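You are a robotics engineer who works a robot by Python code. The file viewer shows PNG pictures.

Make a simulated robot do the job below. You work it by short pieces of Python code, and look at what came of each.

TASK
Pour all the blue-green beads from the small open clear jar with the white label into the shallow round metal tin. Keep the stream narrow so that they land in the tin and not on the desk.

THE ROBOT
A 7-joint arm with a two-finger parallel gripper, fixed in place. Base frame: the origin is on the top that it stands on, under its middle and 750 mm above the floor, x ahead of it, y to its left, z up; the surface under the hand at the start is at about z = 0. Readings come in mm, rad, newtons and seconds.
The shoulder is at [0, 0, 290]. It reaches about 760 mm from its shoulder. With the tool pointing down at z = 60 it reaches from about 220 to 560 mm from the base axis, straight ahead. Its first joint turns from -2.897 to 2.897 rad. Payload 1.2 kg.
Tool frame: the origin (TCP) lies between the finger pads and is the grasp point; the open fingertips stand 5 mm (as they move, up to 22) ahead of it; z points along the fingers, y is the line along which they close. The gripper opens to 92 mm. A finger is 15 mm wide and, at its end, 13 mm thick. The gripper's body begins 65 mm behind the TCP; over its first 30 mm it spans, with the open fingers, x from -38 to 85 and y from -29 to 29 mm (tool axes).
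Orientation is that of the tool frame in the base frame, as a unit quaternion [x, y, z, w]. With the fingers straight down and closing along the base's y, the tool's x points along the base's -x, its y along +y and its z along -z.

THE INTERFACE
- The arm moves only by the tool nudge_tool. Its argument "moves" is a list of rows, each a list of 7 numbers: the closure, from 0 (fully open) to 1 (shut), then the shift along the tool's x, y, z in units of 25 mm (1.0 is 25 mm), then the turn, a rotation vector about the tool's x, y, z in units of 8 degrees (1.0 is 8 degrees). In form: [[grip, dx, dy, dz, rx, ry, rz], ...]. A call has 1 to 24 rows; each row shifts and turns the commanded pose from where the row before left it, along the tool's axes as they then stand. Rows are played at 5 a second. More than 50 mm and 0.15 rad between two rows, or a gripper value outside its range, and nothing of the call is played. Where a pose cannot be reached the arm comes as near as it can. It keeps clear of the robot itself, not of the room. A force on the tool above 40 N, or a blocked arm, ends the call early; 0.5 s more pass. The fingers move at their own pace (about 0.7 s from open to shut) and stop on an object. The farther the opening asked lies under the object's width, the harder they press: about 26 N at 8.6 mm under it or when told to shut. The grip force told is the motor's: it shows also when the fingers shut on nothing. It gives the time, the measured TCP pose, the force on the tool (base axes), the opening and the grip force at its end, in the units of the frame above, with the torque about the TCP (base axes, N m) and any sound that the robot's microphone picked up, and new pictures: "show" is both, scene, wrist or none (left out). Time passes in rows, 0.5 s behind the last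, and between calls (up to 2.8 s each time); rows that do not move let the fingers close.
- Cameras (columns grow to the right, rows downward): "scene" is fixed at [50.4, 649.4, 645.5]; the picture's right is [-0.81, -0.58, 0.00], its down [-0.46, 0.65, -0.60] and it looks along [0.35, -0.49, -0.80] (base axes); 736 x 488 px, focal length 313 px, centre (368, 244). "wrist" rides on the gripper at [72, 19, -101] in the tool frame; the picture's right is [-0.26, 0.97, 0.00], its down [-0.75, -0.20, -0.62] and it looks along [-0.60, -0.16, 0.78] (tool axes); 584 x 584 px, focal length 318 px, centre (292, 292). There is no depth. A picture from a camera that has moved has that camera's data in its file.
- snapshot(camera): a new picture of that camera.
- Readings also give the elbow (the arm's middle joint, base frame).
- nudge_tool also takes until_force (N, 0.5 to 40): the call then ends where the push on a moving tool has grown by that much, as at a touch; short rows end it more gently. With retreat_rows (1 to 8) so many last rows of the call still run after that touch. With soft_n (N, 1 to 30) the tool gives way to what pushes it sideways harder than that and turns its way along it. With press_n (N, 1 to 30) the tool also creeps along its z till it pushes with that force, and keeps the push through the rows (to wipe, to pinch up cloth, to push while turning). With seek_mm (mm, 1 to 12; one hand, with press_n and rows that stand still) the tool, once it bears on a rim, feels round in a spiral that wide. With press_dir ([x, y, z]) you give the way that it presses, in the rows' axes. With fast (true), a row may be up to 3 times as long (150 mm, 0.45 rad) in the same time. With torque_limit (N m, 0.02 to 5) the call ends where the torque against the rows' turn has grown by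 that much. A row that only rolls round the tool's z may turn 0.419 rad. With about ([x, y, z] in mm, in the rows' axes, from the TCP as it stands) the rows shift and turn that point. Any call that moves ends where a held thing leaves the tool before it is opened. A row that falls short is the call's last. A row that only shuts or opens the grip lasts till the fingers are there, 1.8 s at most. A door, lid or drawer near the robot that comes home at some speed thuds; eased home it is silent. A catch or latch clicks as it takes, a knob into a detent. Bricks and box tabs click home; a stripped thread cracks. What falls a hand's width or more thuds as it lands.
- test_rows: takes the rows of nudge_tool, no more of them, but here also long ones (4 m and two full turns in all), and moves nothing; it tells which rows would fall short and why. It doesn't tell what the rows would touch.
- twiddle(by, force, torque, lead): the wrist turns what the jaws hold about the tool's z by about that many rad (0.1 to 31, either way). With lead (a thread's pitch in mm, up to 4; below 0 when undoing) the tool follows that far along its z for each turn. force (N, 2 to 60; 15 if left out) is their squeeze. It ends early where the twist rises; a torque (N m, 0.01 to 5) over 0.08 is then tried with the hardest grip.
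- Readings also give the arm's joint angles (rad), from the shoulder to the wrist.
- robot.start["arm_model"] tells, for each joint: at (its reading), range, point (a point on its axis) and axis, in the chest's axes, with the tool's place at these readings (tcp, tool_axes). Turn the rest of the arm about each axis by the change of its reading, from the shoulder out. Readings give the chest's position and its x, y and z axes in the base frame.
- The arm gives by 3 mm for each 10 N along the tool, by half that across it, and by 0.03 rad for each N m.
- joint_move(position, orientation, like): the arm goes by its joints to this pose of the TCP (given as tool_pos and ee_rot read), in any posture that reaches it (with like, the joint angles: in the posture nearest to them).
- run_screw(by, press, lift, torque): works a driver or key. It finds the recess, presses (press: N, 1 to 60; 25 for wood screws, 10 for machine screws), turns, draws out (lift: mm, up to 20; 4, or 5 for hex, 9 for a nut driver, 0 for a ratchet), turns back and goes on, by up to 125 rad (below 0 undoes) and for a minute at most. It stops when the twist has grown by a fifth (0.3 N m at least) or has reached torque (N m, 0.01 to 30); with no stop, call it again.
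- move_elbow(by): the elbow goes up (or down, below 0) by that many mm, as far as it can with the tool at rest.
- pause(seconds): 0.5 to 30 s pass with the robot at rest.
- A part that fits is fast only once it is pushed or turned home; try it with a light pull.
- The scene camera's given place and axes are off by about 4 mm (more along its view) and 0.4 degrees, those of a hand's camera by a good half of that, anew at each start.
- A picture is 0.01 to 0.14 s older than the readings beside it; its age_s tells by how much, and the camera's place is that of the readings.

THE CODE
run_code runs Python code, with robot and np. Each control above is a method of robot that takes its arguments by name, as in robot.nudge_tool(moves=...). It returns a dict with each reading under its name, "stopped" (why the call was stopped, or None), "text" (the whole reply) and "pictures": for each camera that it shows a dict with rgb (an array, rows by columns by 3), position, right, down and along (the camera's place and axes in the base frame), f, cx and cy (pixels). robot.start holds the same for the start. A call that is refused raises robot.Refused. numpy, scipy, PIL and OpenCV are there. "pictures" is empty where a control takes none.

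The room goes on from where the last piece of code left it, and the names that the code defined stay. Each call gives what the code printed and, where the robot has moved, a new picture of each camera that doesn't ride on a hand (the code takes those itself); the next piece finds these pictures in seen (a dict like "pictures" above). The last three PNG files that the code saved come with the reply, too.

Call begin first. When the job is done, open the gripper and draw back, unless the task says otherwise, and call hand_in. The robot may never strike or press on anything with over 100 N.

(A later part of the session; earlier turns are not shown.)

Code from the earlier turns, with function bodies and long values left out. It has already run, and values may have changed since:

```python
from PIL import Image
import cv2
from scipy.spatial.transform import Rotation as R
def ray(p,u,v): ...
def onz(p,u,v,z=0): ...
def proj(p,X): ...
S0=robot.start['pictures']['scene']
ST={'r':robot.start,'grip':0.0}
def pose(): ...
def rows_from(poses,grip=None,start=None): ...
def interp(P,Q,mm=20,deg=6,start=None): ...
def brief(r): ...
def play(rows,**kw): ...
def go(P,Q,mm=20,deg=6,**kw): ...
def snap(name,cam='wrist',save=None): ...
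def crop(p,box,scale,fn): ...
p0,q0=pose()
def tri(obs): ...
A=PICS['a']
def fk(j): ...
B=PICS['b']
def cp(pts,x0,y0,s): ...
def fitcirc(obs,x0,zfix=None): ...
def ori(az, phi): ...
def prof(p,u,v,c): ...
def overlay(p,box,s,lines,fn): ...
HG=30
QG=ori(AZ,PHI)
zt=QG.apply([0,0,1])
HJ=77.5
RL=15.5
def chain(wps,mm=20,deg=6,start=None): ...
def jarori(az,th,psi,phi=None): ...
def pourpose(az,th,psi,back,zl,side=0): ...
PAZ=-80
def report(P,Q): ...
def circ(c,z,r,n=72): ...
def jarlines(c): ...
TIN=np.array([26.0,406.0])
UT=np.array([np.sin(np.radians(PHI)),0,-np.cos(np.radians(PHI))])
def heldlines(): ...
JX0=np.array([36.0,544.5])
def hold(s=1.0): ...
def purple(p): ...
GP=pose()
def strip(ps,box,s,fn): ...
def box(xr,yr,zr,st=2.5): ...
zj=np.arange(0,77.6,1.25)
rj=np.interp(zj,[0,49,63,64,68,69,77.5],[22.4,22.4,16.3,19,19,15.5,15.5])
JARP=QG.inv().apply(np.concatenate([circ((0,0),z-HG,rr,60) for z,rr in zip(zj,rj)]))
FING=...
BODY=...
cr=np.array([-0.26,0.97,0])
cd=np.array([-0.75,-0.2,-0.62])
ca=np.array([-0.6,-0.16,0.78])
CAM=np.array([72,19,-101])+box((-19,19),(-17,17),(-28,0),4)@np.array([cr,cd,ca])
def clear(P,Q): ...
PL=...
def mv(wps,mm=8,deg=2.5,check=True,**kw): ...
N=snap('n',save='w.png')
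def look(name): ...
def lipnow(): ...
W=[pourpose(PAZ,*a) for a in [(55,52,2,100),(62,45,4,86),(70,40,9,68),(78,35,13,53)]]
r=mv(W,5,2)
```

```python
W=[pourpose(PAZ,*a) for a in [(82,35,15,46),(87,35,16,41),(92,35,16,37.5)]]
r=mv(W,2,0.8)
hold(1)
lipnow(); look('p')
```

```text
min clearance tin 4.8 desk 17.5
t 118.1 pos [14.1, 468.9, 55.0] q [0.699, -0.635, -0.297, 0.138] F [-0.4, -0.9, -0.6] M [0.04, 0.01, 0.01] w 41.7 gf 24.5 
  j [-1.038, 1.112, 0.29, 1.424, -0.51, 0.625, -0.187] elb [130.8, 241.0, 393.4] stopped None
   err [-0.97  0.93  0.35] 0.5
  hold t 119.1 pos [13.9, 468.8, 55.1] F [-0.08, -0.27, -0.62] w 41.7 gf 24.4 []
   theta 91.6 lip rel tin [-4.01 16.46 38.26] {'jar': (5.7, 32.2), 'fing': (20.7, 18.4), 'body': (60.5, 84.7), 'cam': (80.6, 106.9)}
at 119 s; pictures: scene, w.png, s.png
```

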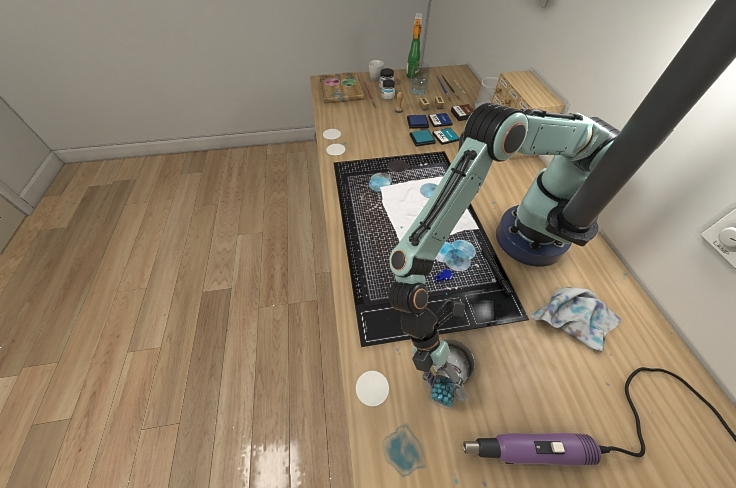

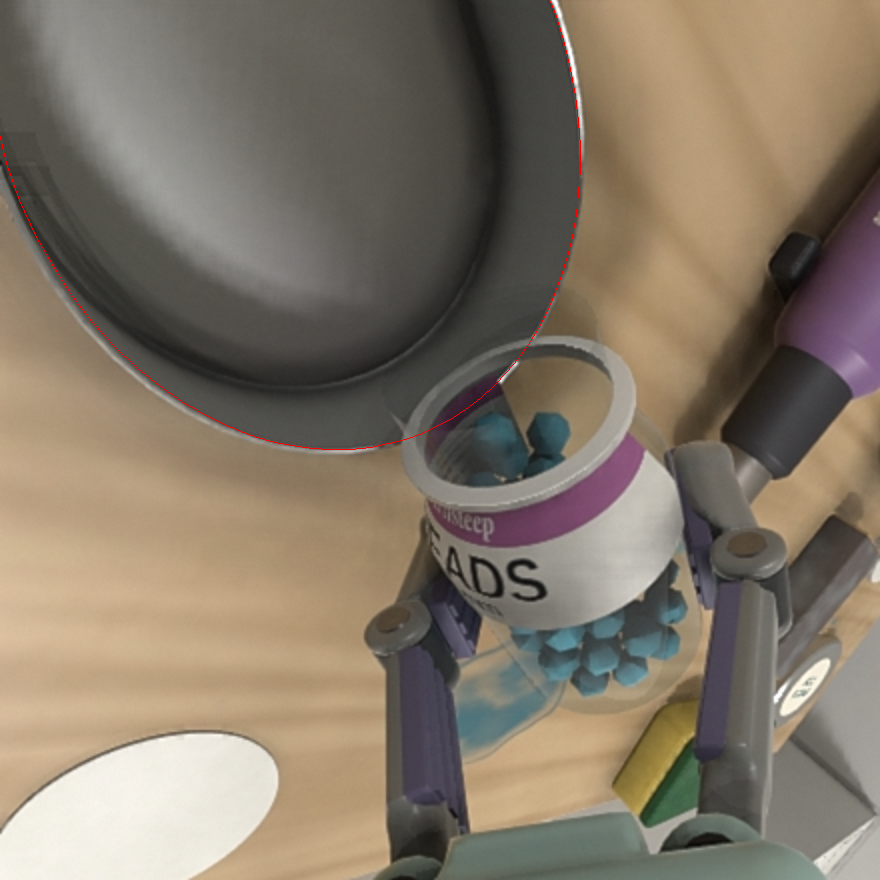

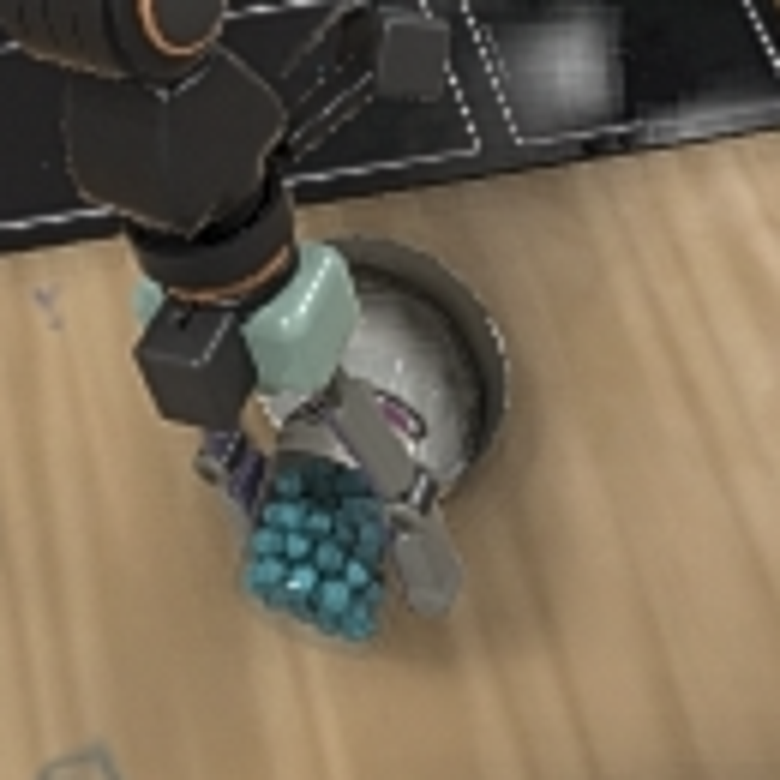

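```python
W=[pourpose(PAZ,*a,side=1) for a in [(98,35,15,35),(104,35,15,32.5)]]
r=mv(W,2,0.5)
hold(1.5)
lipnow(); look('q')
```

```text
min clearance tin 4.8 desk 18.1
t 124.3 pos [15.6, 462.4, 60.3] q [0.704, -0.599, -0.373, 0.078] F [0.4, -0.8, -0.9] M [-0.02, 0.03, -0.01] w 41.7 gf 24.4 
  j [-0.977, 1.075, 0.274, 1.593, -0.59, 0.389, -0.37] elb [142.7, 227.3, 401.7] stopped None
t 124.5 pos [15.6, 462.4, 60.2] q [0.705, -0.598, -0.374, 0.078] F [0.4, -0.2, -0.1] M [0.04, -0.02, -0.03] w 41.7 gf 24.0 
  j [-0.976, 1.077, 0.274, 1.593, -0.592, 0.387, -0.374] elb [142.7, 227.3, 401.7] stopped None
   err [-1.43 -0.24  1.17] 0.41
  hold t 126.0 pos [17.0, 462.8, 60.8] F [-0.15, -0.13, -0.61] w 41.7 gf 24.0 []
   theta 103.6 lip rel tin [-1.74 14.92 34.54] {'jar': (7.1, 33.5), 'fing': (21.3, 24.6), 'body': (57.2, 82.0), 'cam': (67.5, 88.2)}
at 126 s; pictures: scene, w.png, s.png
```

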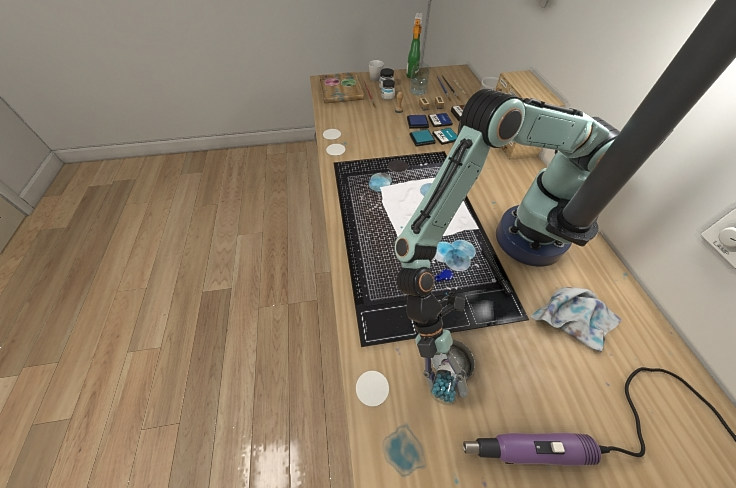

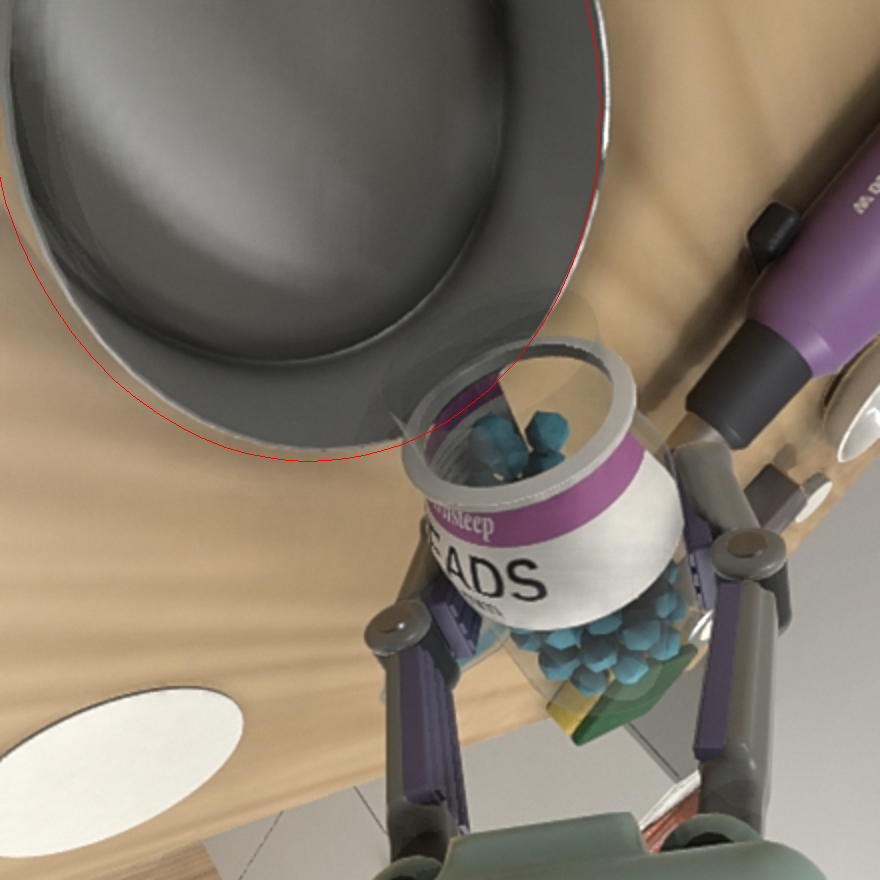

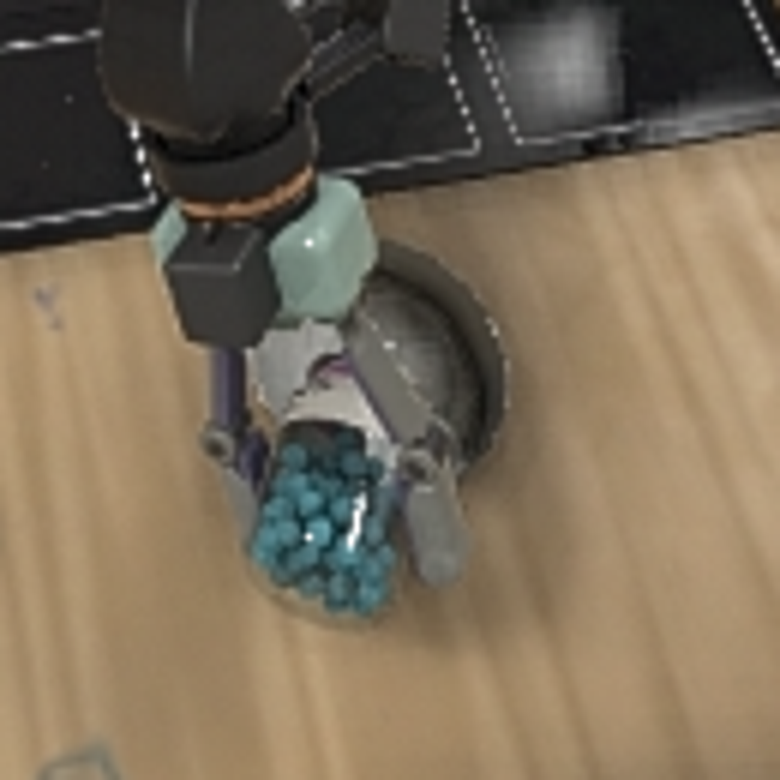

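```python
W=[pourpose(PAZ,*a,side=0) for a in [(109,35,15,30),(114,35,14,27.5)]]
r=mv(W,2,0.45)
hold(1.5)
lipnow(); look('r')
```

```text
min clearance tin 4.8 desk 23.0
t 131.2 pos [16.1, 456.3, 62.2] q [0.703, -0.562, -0.436, 0.026] F [-0.6, 0.5, -0.4] M [0.0, -0.01, -0.04] w 41.7 gf 23.9 
  j [-0.922, 1.086, 0.272, 1.702, -0.677, 0.218, -0.55] elb [156.6, 219.7, 400.2] stopped None
   err [-1.03 -0.01  1.22] 0.3
  hold t 132.7 pos [16.1, 456.3, 62.4] F [-0.08, 0.0, -0.55] w 41.7 gf 24.5 []
   theta 113.8 lip rel tin [-3.58 13.63 29.06] {'jar': (6.2, 29.1), 'fing': (20.3, 27.9), 'body': (50.1, 75.7), 'cam': (55.2, 68.1)}
at 133 s; pictures: scene, w.png, s.png
```

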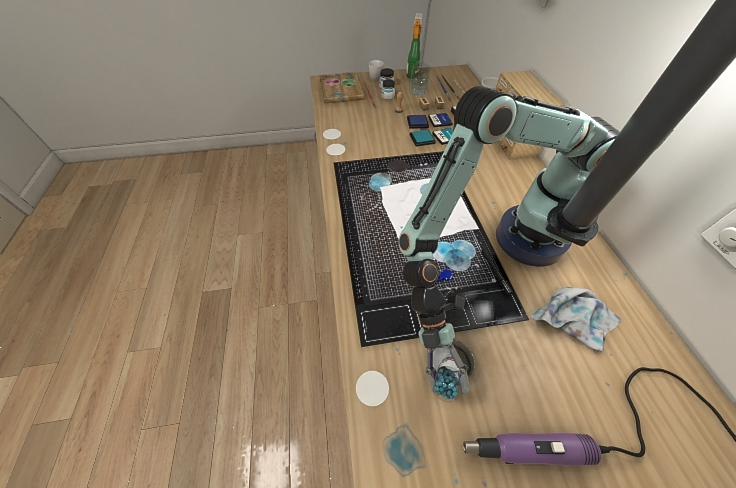

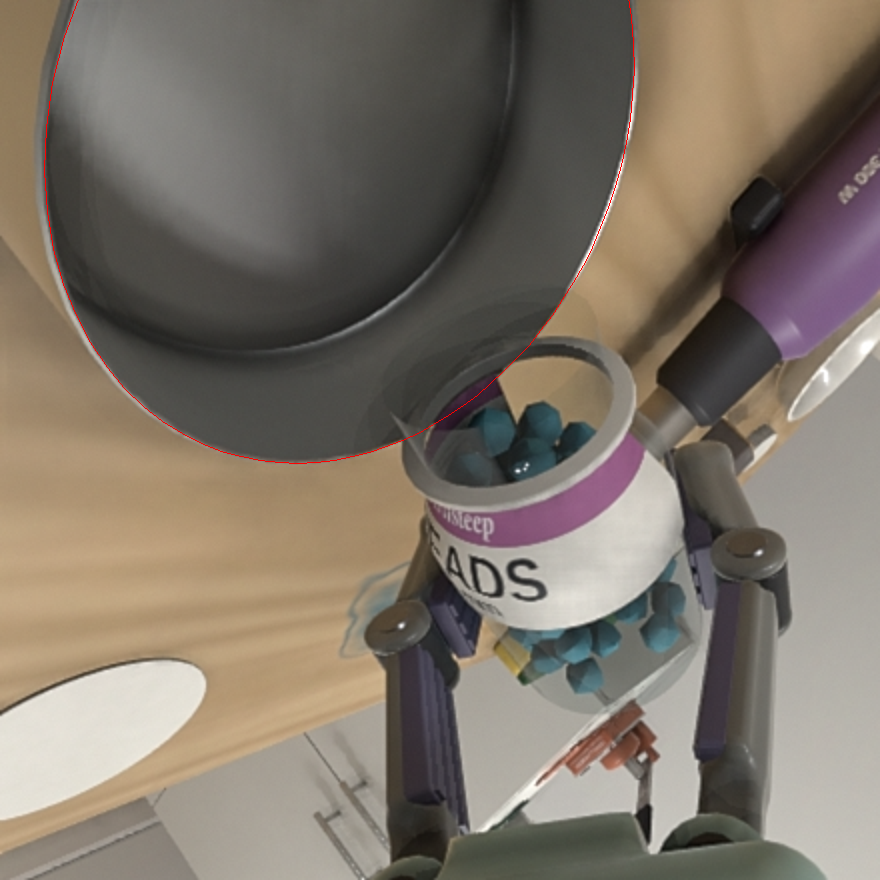

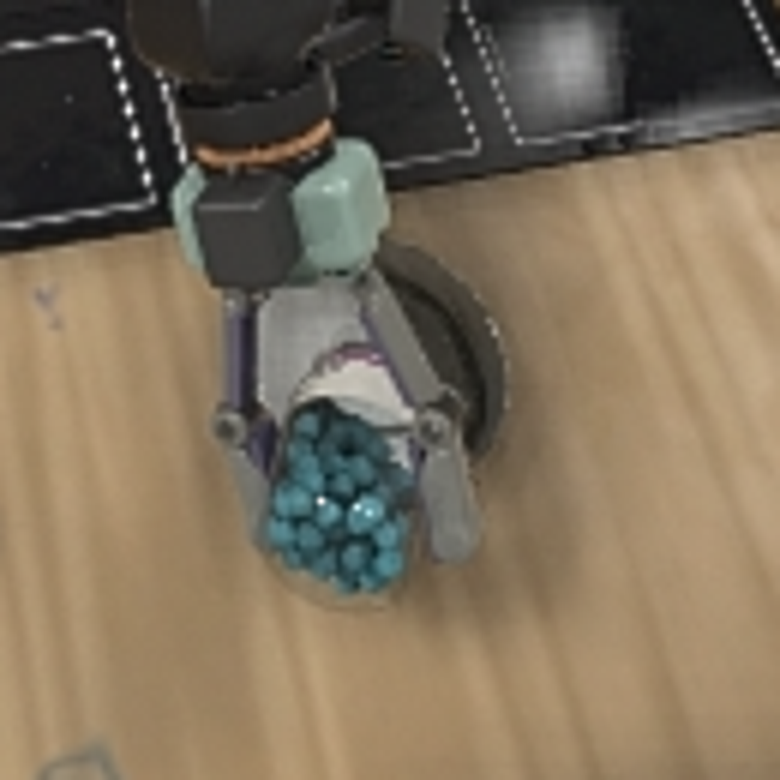

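```python
W=[pourpose(PAZ,*a,side=1) for a in [(119,35,14,25.5),(124,35,13,24)]]
r=mv(W,2,0.45)
hold(1.5)
lipnow(); look('t')
```

```text
min clearance tin 4.8 desk 24.0
t 137.9 pos [18.4, 449.8, 64.9] q [0.696, -0.522, -0.492, -0.027] F [0.3, 0.7, 0.1] M [0.02, -0.03, 0.0] w 41.7 gf 24.4 
  j [-0.857, 1.124, 0.269, 1.782, -0.784, 0.089, -0.75] elb [174.3, 211.8, 389.8] stopped None
   err [-0.99  0.58  1.49] 0.32
  hold t 139.7 pos [18.5, 449.9, 64.6] F [-0.09, 0.01, -0.36] w 41.7 gf 24.5 []
   theta 123.7 lip rel tin [-2.21 13.44 25.35] {'jar': (7.0, 25.4), 'fing': (20.6, 32.8), 'body': (45.1, 70.1), 'cam': (48.6, 49.2)}
at 140 s; pictures: scene, w.png, s.png
```

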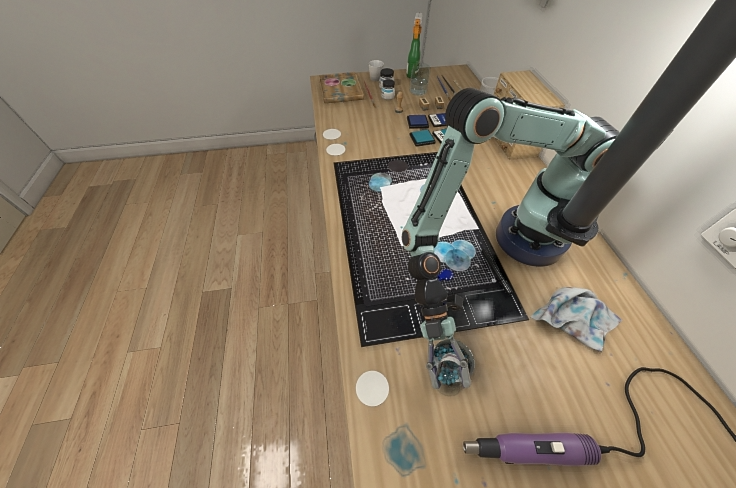

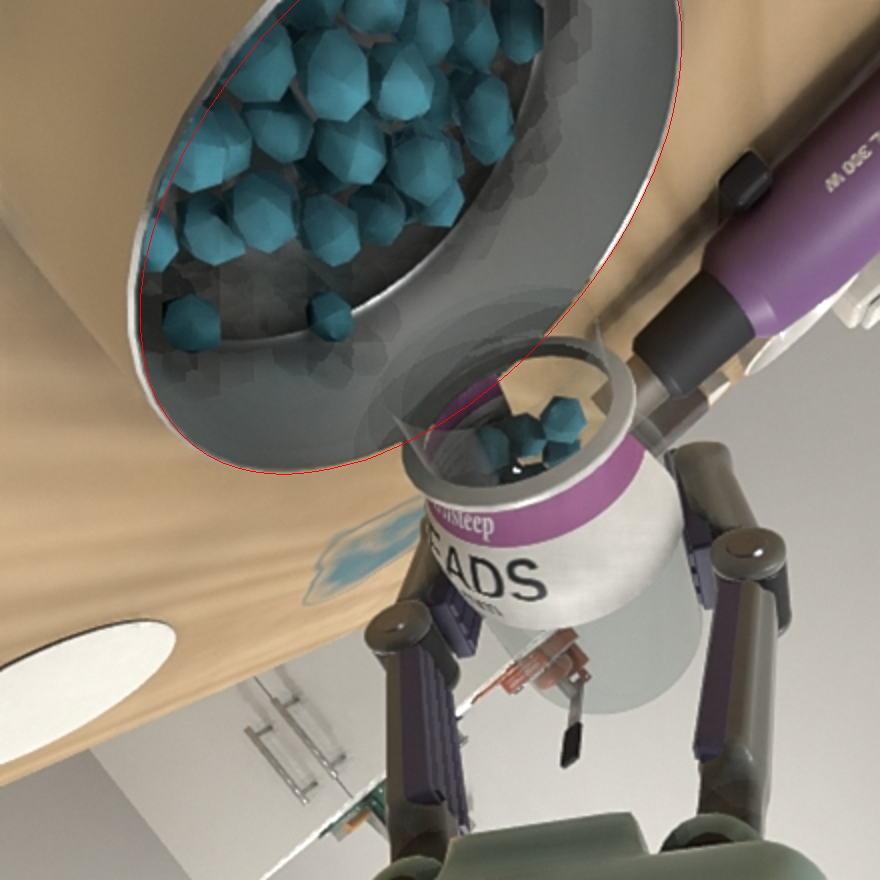

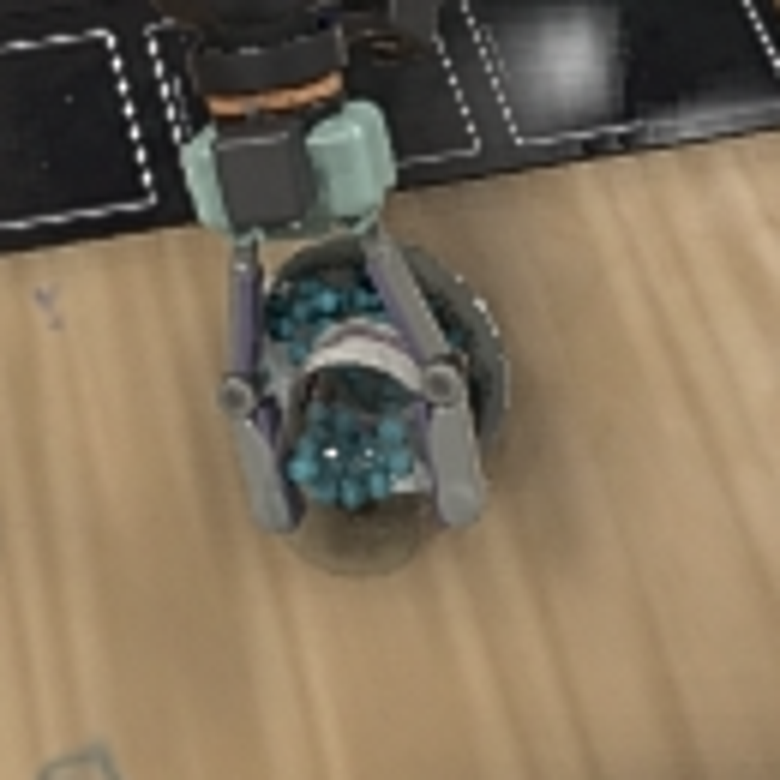

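```python
W=[pourpose(PAZ,*a,side=1) for a in [(129,35,16,25.5),(135,35,17,26)]]
r=mv(W,2,0.5)
hold(1.5)
lipnow(); look('u')
```

```text
min clearance tin 6.2 desk 24.1
t 144.9 pos [18.1, 446.4, 72.0] q [0.683, -0.473, -0.55, -0.086] F [0.3, -0.4, -1.0] M [0.02, 0.02, 0.01] w 41.7 gf 24.2 
  j [-0.796, 1.196, 0.278, 1.819, -0.916, 0.003, -0.976] elb [190.6, 204.6, 370.2] stopped None
   err [-2.    1.2   1.45] 0.38
  hold t 146.8 pos [18.1, 446.4, 72.0] F [0.06, -0.15, -0.28] w 41.7 gf 24.1 []
   theta 135.1 lip rel tin [-3.86 18.18 27.43] {'jar': (11.1, 27.4), 'fing': (28.6, 44.6), 'body': (43.3, 68.4), 'cam': (41.9, 29.1)}
at 147 s; pictures: scene, w.png, s.png
```

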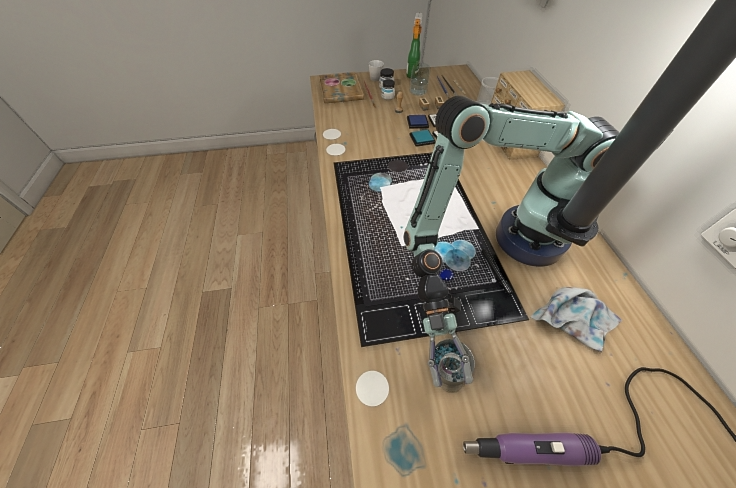

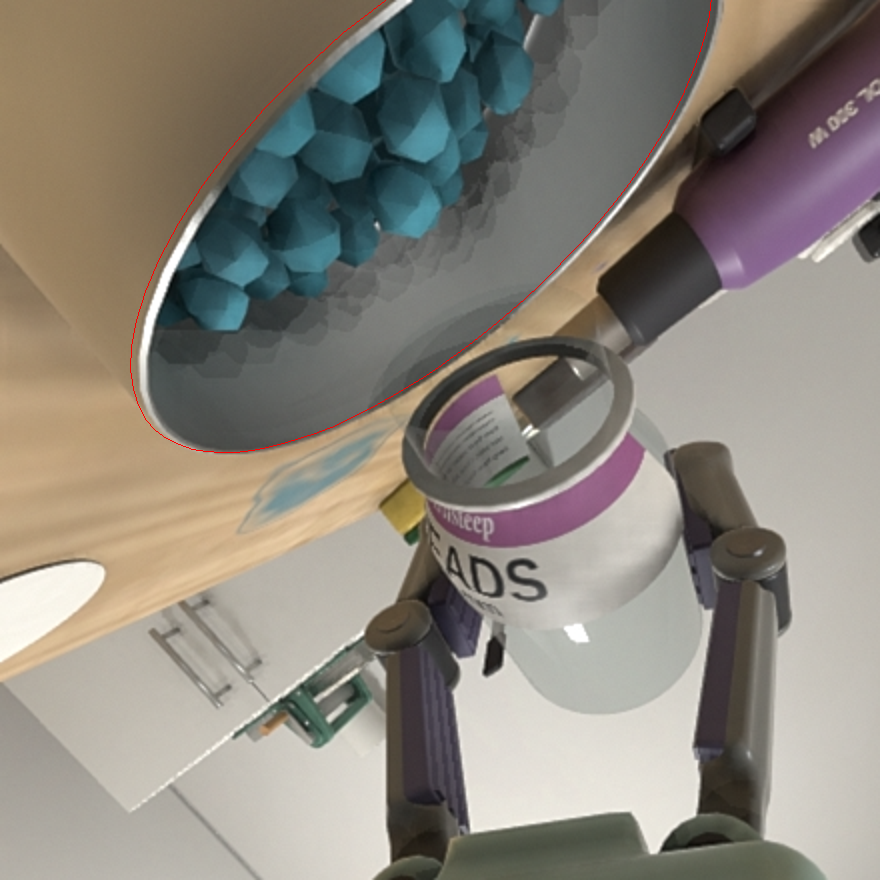

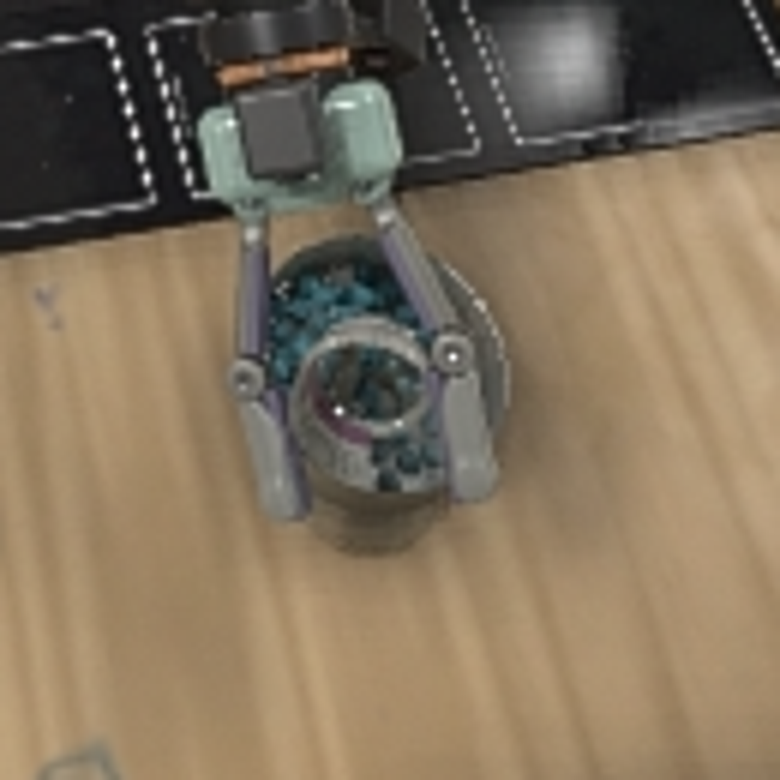

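```python
r=mv([pourpose(PAZ,143,35,14,31,side=1)],2,1)
hold(1.5); V=snap('v')
W=[pourpose(PAZ,*a) for a in [(130,35,10,42),(105,35,8,58),(80,38,6,80),(60,48,2,105)]]
r=mv(W,6,3)
lipnow(); look('x')
Image.fromarray(V['rgb']).save('v.png')
```

```text
min clearance tin 12.3 desk 15.7
t 148.9 pos [20.5, 436.2, 80.5] q [0.669, -0.437, -0.589, -0.125] F [0.4, -0.7, -0.5] M [-0.01, 0.0, 0.0] w 41.7 gf 24.0 
  j [-0.742, 1.244, 0.281, 1.854, -1.025, -0.019, -1.14] elb [203.8, 198.5, 357.7] stopped None
   err [-1.24  0.28  2.24] 0.5
  hold t 150.4 pos [20.5, 436.0, 80.7] F [0.04, 0.01, -0.13] w 41.7 gf 23.8 []
min clearance tin 19.9 desk 23.2
t 155.7 pos [14.8, 460.0, 89.6] q [-0.668, 0.669, 0.226, -0.233] F [-0.1, -0.2, -1.1] M [-0.02, 0.01, 0.02] w 41.7 gf 24.3 
  j [-1.014, 1.122, 0.4, 1.269, -0.475, 0.974, 0.042] elb [134.6, 239.6, 391.7] stopped None
t 157.7 pos [14.8, 455.2, 96.5] q [-0.591, 0.704, 0.151, -0.363] F [-0.9, 0.0, -1.1] M [0.02, 0.01, 0.01] w 41.7 gf 23.8 
  j [-0.99, 1.333, 0.618, 0.937, -0.375, 1.41, 0.271] elb [142.5, 250.1, 333.8] stopped None
   err [-2.36 -0.91  1.83] 0.48
   theta 60.0 lip rel tin [ -3.16   0.98 106.84] {'jar': (41.8, 62.1), 'fing': (30.5, 58.4), 'body': (101.7, 116.1), 'cam': (163.5, 191.4)}
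at 158 s; pictures: scene, w.png, s.png, v.png
```

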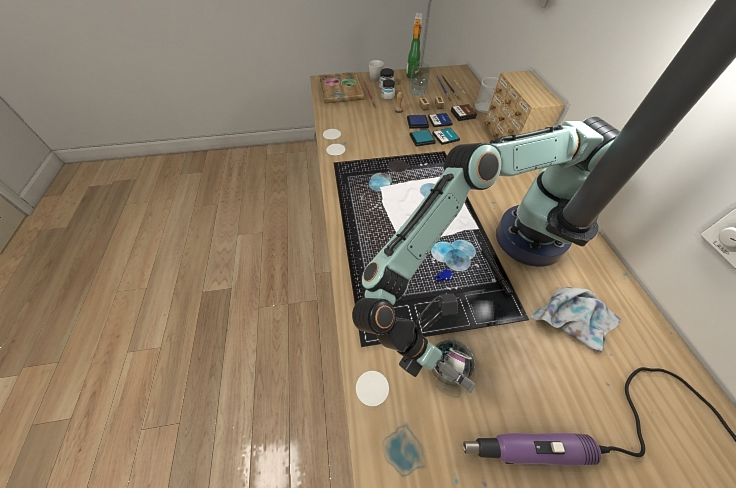

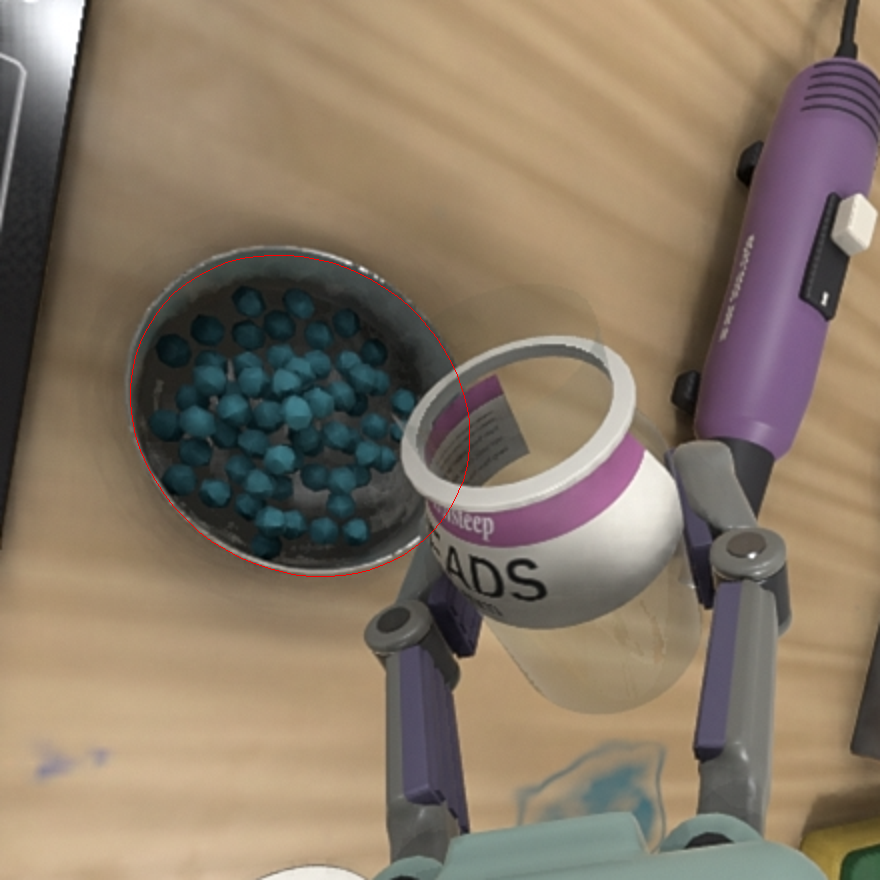

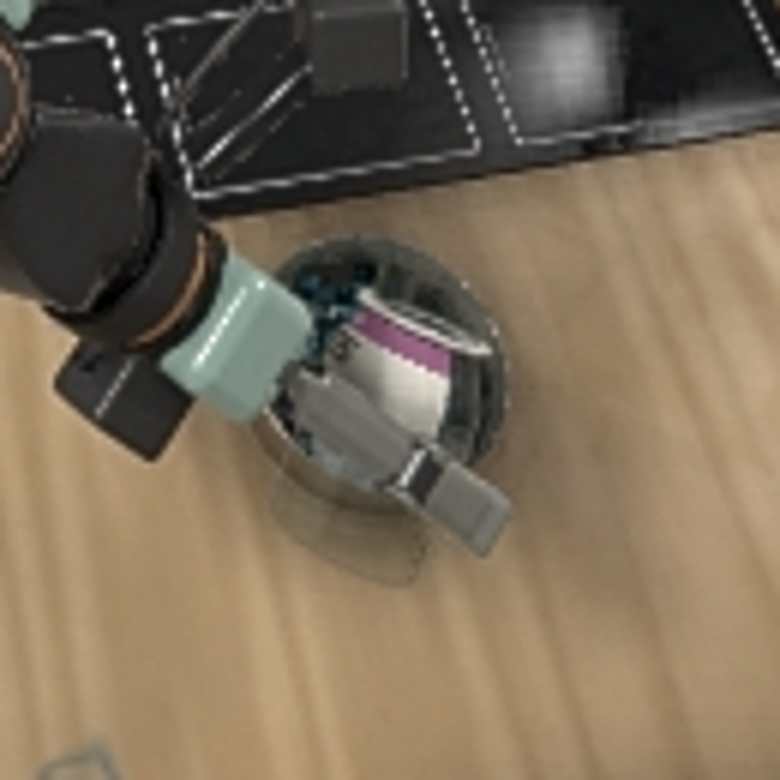

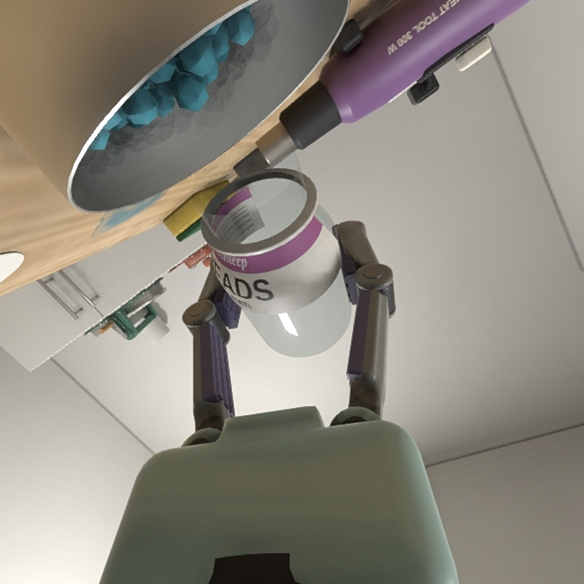

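```python
W=[(np.array([32,445,105.]),jarori(PAZ,40,70)[0]),(np.array([42,450,105.]),jarori(PAZ,15,110)[0]),(np.array([45,470,100.]),QG),(np.array([*JX0,85.]),QG),(np.array([*JX0,40.]),QG)]
print(robot.test_rows(moves=rows_from(W,start=ST['tgt']))['text'])
r=mv(W,8,3.5)
Y=snap('y',save='w.png'); crop(snap('ys','scene'),(340,320,500,470),6,'s.png')
```

```text
every row is in reach
min clearance tin 29.7 desk 10.0
t 163.3 pos [41.0, 450.8, 106.9] q [0.02, 0.765, 0.162, -0.623] F [-0.7, -0.2, -0.6] M [-0.02, 0.02, 0.01] w 41.7 gf 24.2 
  j [-0.435, 1.716, 1.253, 1.3, 0.127, 1.061, 0.899] elb [248.0, 143.7, 240.3] stopped None
t 168.6 pos [34.0, 543.0, 58.4] q [0.286, 0.742, 0.218, -0.566] F [-0.2, -0.1, -0.2] M [0.03, 0.01, 0.0] w 41.7 gf 23.5 
  j [-0.539, 1.834, 1.297, 1.272, 0.077, 0.501, 1.21] elb [224.3, 164.2, 205.5] stopped None
t 169.5 pos [35.2, 542.5, 42.3] q [0.286, 0.742, 0.218, -0.565] F [0.8, -0.2, -0.3] M [-0.05, -0.02, -0.01] w 41.7 gf 24.1 
  j [-0.553, 1.864, 1.281, 1.23, 0.059, 0.52, 1.189] elb [215.9, 170.0, 198.1] stopped None
   err [-0.8 -2.   2.3] 0.45
at 169 s; pictures: scene, w.png, s.png
```

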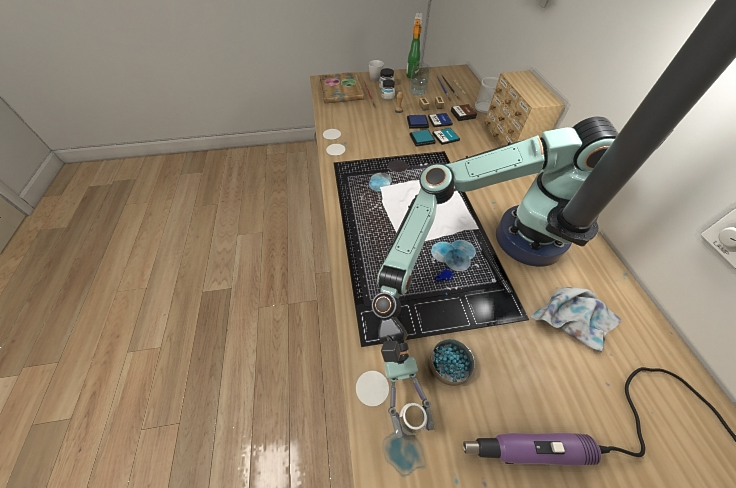

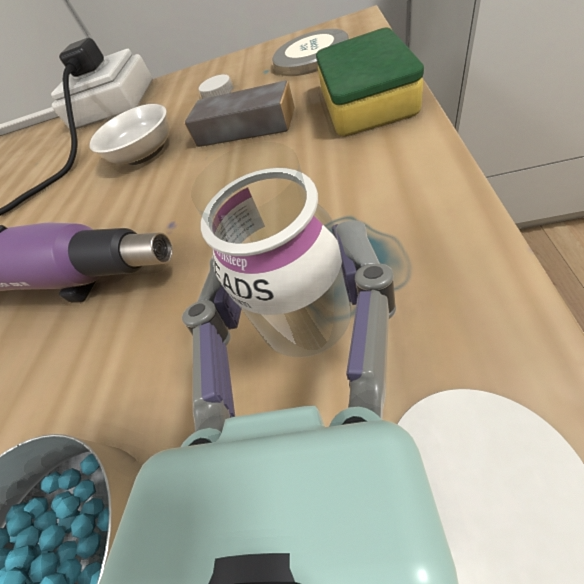

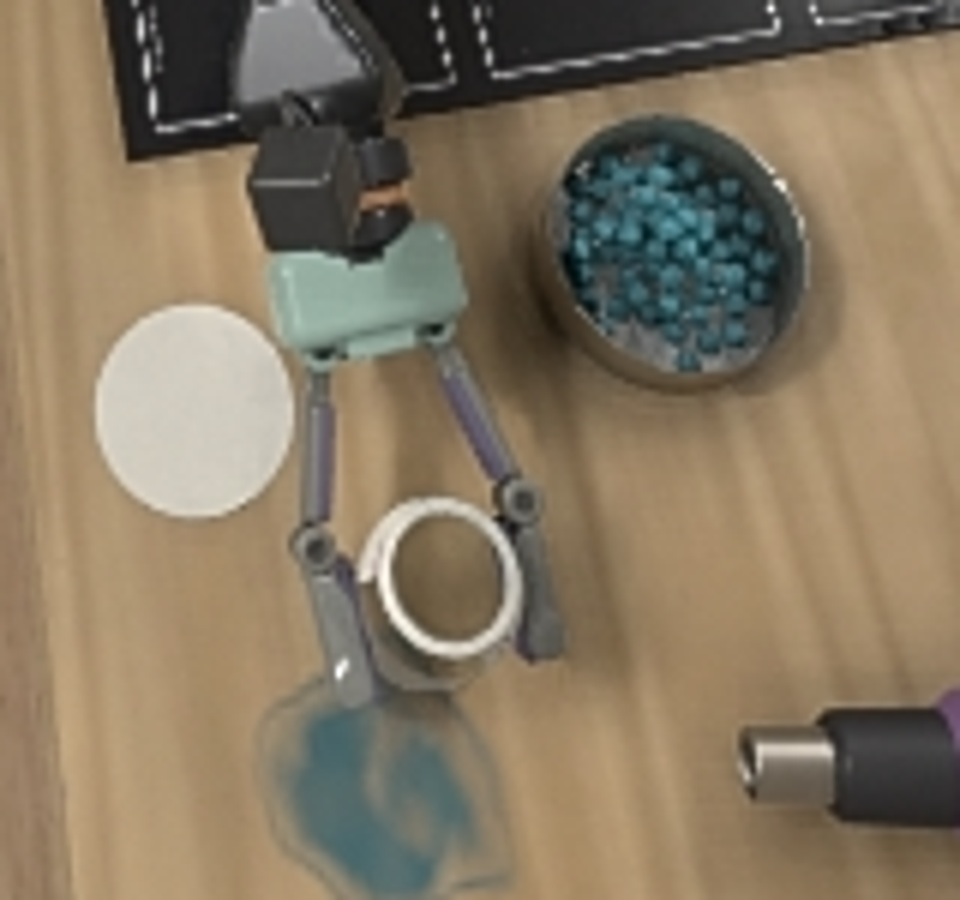

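```python
r=go([36,545,28.0],GP[1],1.0,until_force=2.0)
hold(1)
```

```text
t 173.1 pos [36.2, 545.8, 29.4] q [0.287, 0.742, 0.218, -0.565] F [0.1, 0.0, 0.3] M [0.03, 0.0, -0.01] w 41.7 gf 24.0 
  j [-0.576, 1.887, 1.272, 1.176, 0.047, 0.546, 1.176] elb [213.2, 174.7, 191.8] stopped stopped in row 15: the force on the tool changed by as much as was asked; the commanded pose now lies on the row's line, as far along as the tool got
  hold t 174.1 pos [36.1, 545.7, 29.4] F [-0.02, 0.39, 0.62] w 41.7 gf 23.7 []
at 174 s; pictures: scene
```

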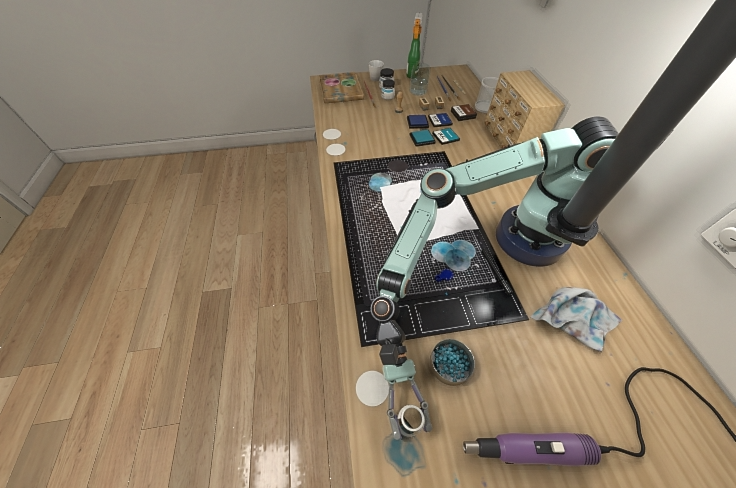

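```python
r=play([[g,0,0,0,0,0,0] for g in (0.62,0.56,0.5,0.44,0.36,0.25,0.15,0.15)])
Z0=snap('z0')
p,q=pose()
r=go(p-60*zt+[0,0,8],q,8,until_force=4)
p,q=pose()
r=go(p+[0,0,110]-10*zt,q,15)
r=play([[0,0,0,0,0,0,0]])
Z=snap('z',save='w.png'); crop(snap('zs','scene'),(340,320,500,470),6,'s.png')
```

```text
t 176.2 pos [36.0, 545.7, 29.2] q [0.286, 0.742, 0.217, -0.566] F [0.1, -0.7, -0.2] M [0.02, 0.06, -0.01] w 77.4 gf 0.1 
  j [-0.576, 1.887, 1.272, 1.176, 0.047, 0.546, 1.176] elb [213.2, 174.7, 191.8] stopped None
t 179.2 pos [78.6, 506.4, 53.7] q [0.286, 0.742, 0.217, -0.566] F [-0.2, 0.5, -0.2] M [0.0, 0.01, 0.0] w 77.4 gf 0.0 
  j [-0.384, 1.813, 1.243, 1.347, 0.072, 0.574, 1.18] elb [249.3, 131.3, 210.3] stopped None
t 181.4 pos [87.7, 500.3, 165.8] q [0.287, 0.742, 0.218, -0.565] F [0.9, -0.7, -0.5] M [0.01, 0.01, -0.05] w 77.4 gf 0.2 
  j [-0.291, 1.602, 1.391, 1.546, 0.15, 0.534, 1.375] elb [269.4, 113.1, 273.2] stopped None
t 181.9 pos [87.7, 500.3, 165.9] q [0.287, 0.742, 0.218, -0.565] F [-0.9, -0.4, -0.3] M [-0.05, 0.0, 0.03] w 91.7 gf 0.0 
  j [-0.291, 1.602, 1.391, 1.546, 0.15, 0.534, 1.375] elb [269.4, 113.1, 273.2] stopped None
at 182 s; pictures: scene, w.png, s.png
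```

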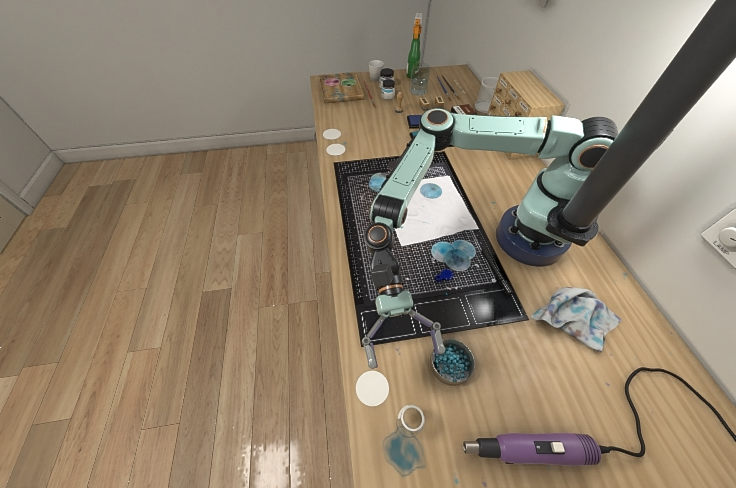

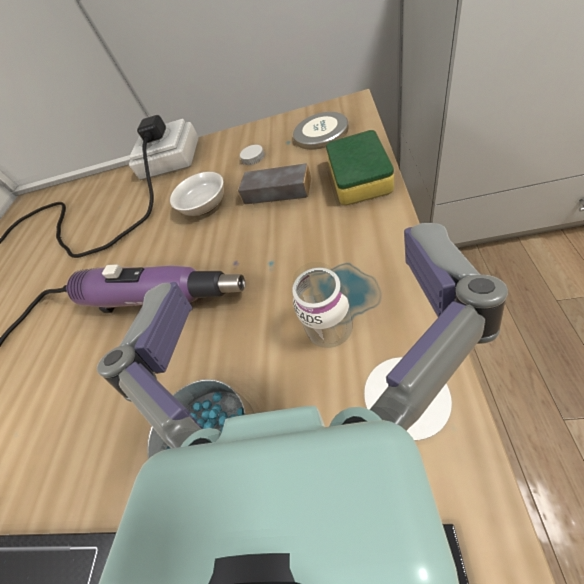

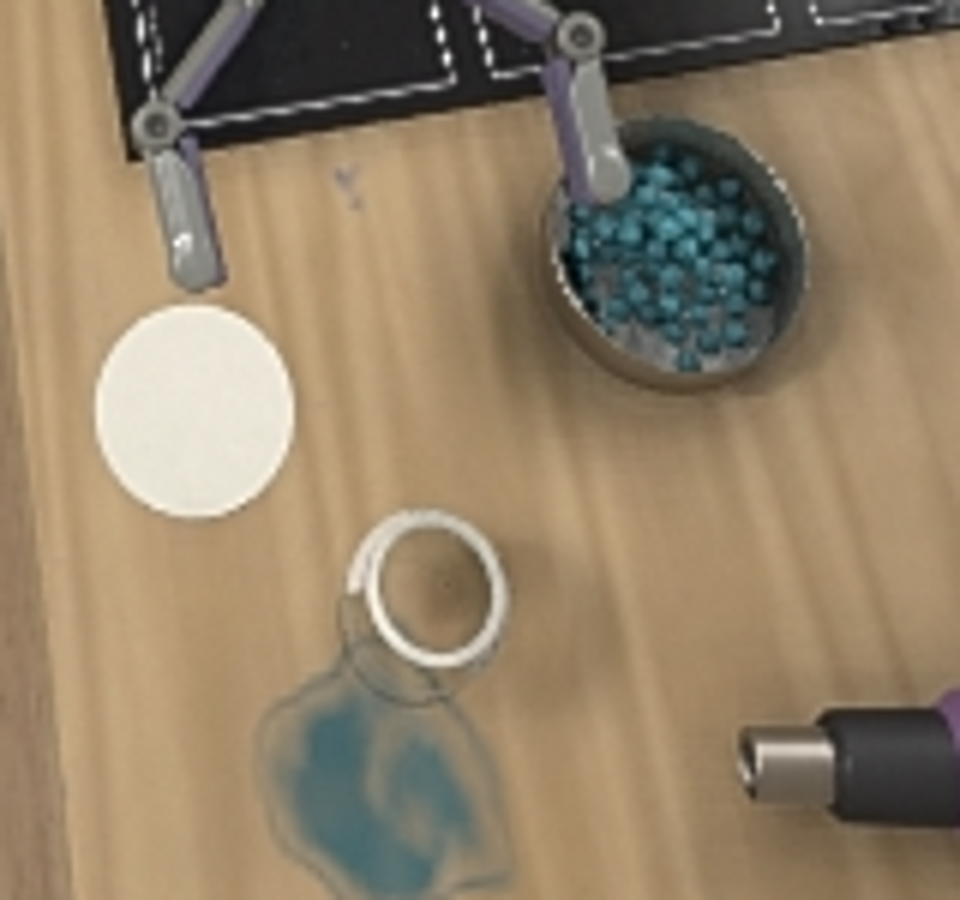

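```python
QB=R.from_euler('z',165,degrees=True)*q0
W=[(np.array([130,430,240.]),ori(138,30)),(np.array([150,400,240.]),ori(200,0)),(np.array([150,400,240.]),ori(270,0)),(np.array([150,400,240.]),QB),(np.array([75,470,190.]),QB)]
t=robot.test_rows(moves=rows_from(W))['text'];print(t)
assert 'every row' in t
r=play(rows_from(chain(W,20,6)))
B2=snap('b2')
im=Image.new('RGB',(1168,584));im.paste(Image.fromarray(B['rgb']),(0,0));im.paste(Image.fromarray(B2['rgb']),(584,0));im.save('w.png')
r=go([234,317,343],R.from_euler('z',190,degrees=True)*q0)
A2=snap('a2');S2=snap('s2','scene')
im=Image.new('RGB',(1168,584));im.paste(Image.fromarray(A['rgb']),(0,0));im.paste(Image.fromarray(A2['rgb']),(584,0));im.save('w2.png')
a=cv2.GaussianBlur(S0['rgb'].astype(np.float32),(0,0),0.8);b=cv2.GaussianBlur(S2['rgb'].astype(np.float32),(0,0),0.8)
b*=np.median(a)/np.median(b)
Image.fromarray(np.clip(np.abs(a-b).max(2)*4,0,255).astype(np.uint8)).resize((1104,732)).save('diff.png')
```

```text
every row is in reach
t 187.3 pos [149.3, 398.6, 240.8] q [-0.37, 0.929, 0.002, 0.0] F [0.3, -0.3, -0.1] M [0.02, -0.04, 0.0] w 91.7 gf 0.1 
  j [-0.96, 0.571, 0.475, 1.473, 0.552, 1.086, 0.112] elb [90.9, 150.7, 520.2] stopped None
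t 192.6 pos [112.0, 433.6, 215.6] q [0.992, -0.13, -0.001, 0.0] F [1.0, 0.1, -1.1] M [-0.03, 0.04, 0.01] w 91.7 gf 0.1 
  j [-1.312, 0.625, 0.01, 1.415, 0.014, 1.103, -1.571] elb [47.6, 187.6, 510.0] stopped None
t 194.2 pos [73.3, 469.2, 190.7] q [0.992, -0.13, -0.001, 0.001] F [-0.1, 0.1, -0.6] M [0.04, 0.0, 0.01] w 91.7 gf 0.2 
  j [-1.339, 0.764, 0.187, 1.267, 0.29, 1.103, -1.665] elb [46.0, 215.7, 480.5] stopped None
t 197.6 pos [234.4, 316.4, 344.1] q [0.996, 0.088, 0.0, -0.004] F [-0.3, -0.1, -0.5] M [-0.03, -0.02, 0.01] w 91.7 gf 0.0 
  j [-0.927, 0.328, 0.0, 1.412, -0.031, 1.396, -2.36] elb [73.7, 97.3, 555.1] stopped None
at 198 s; pictures: scene, w.png, w2.png, diff.png
```

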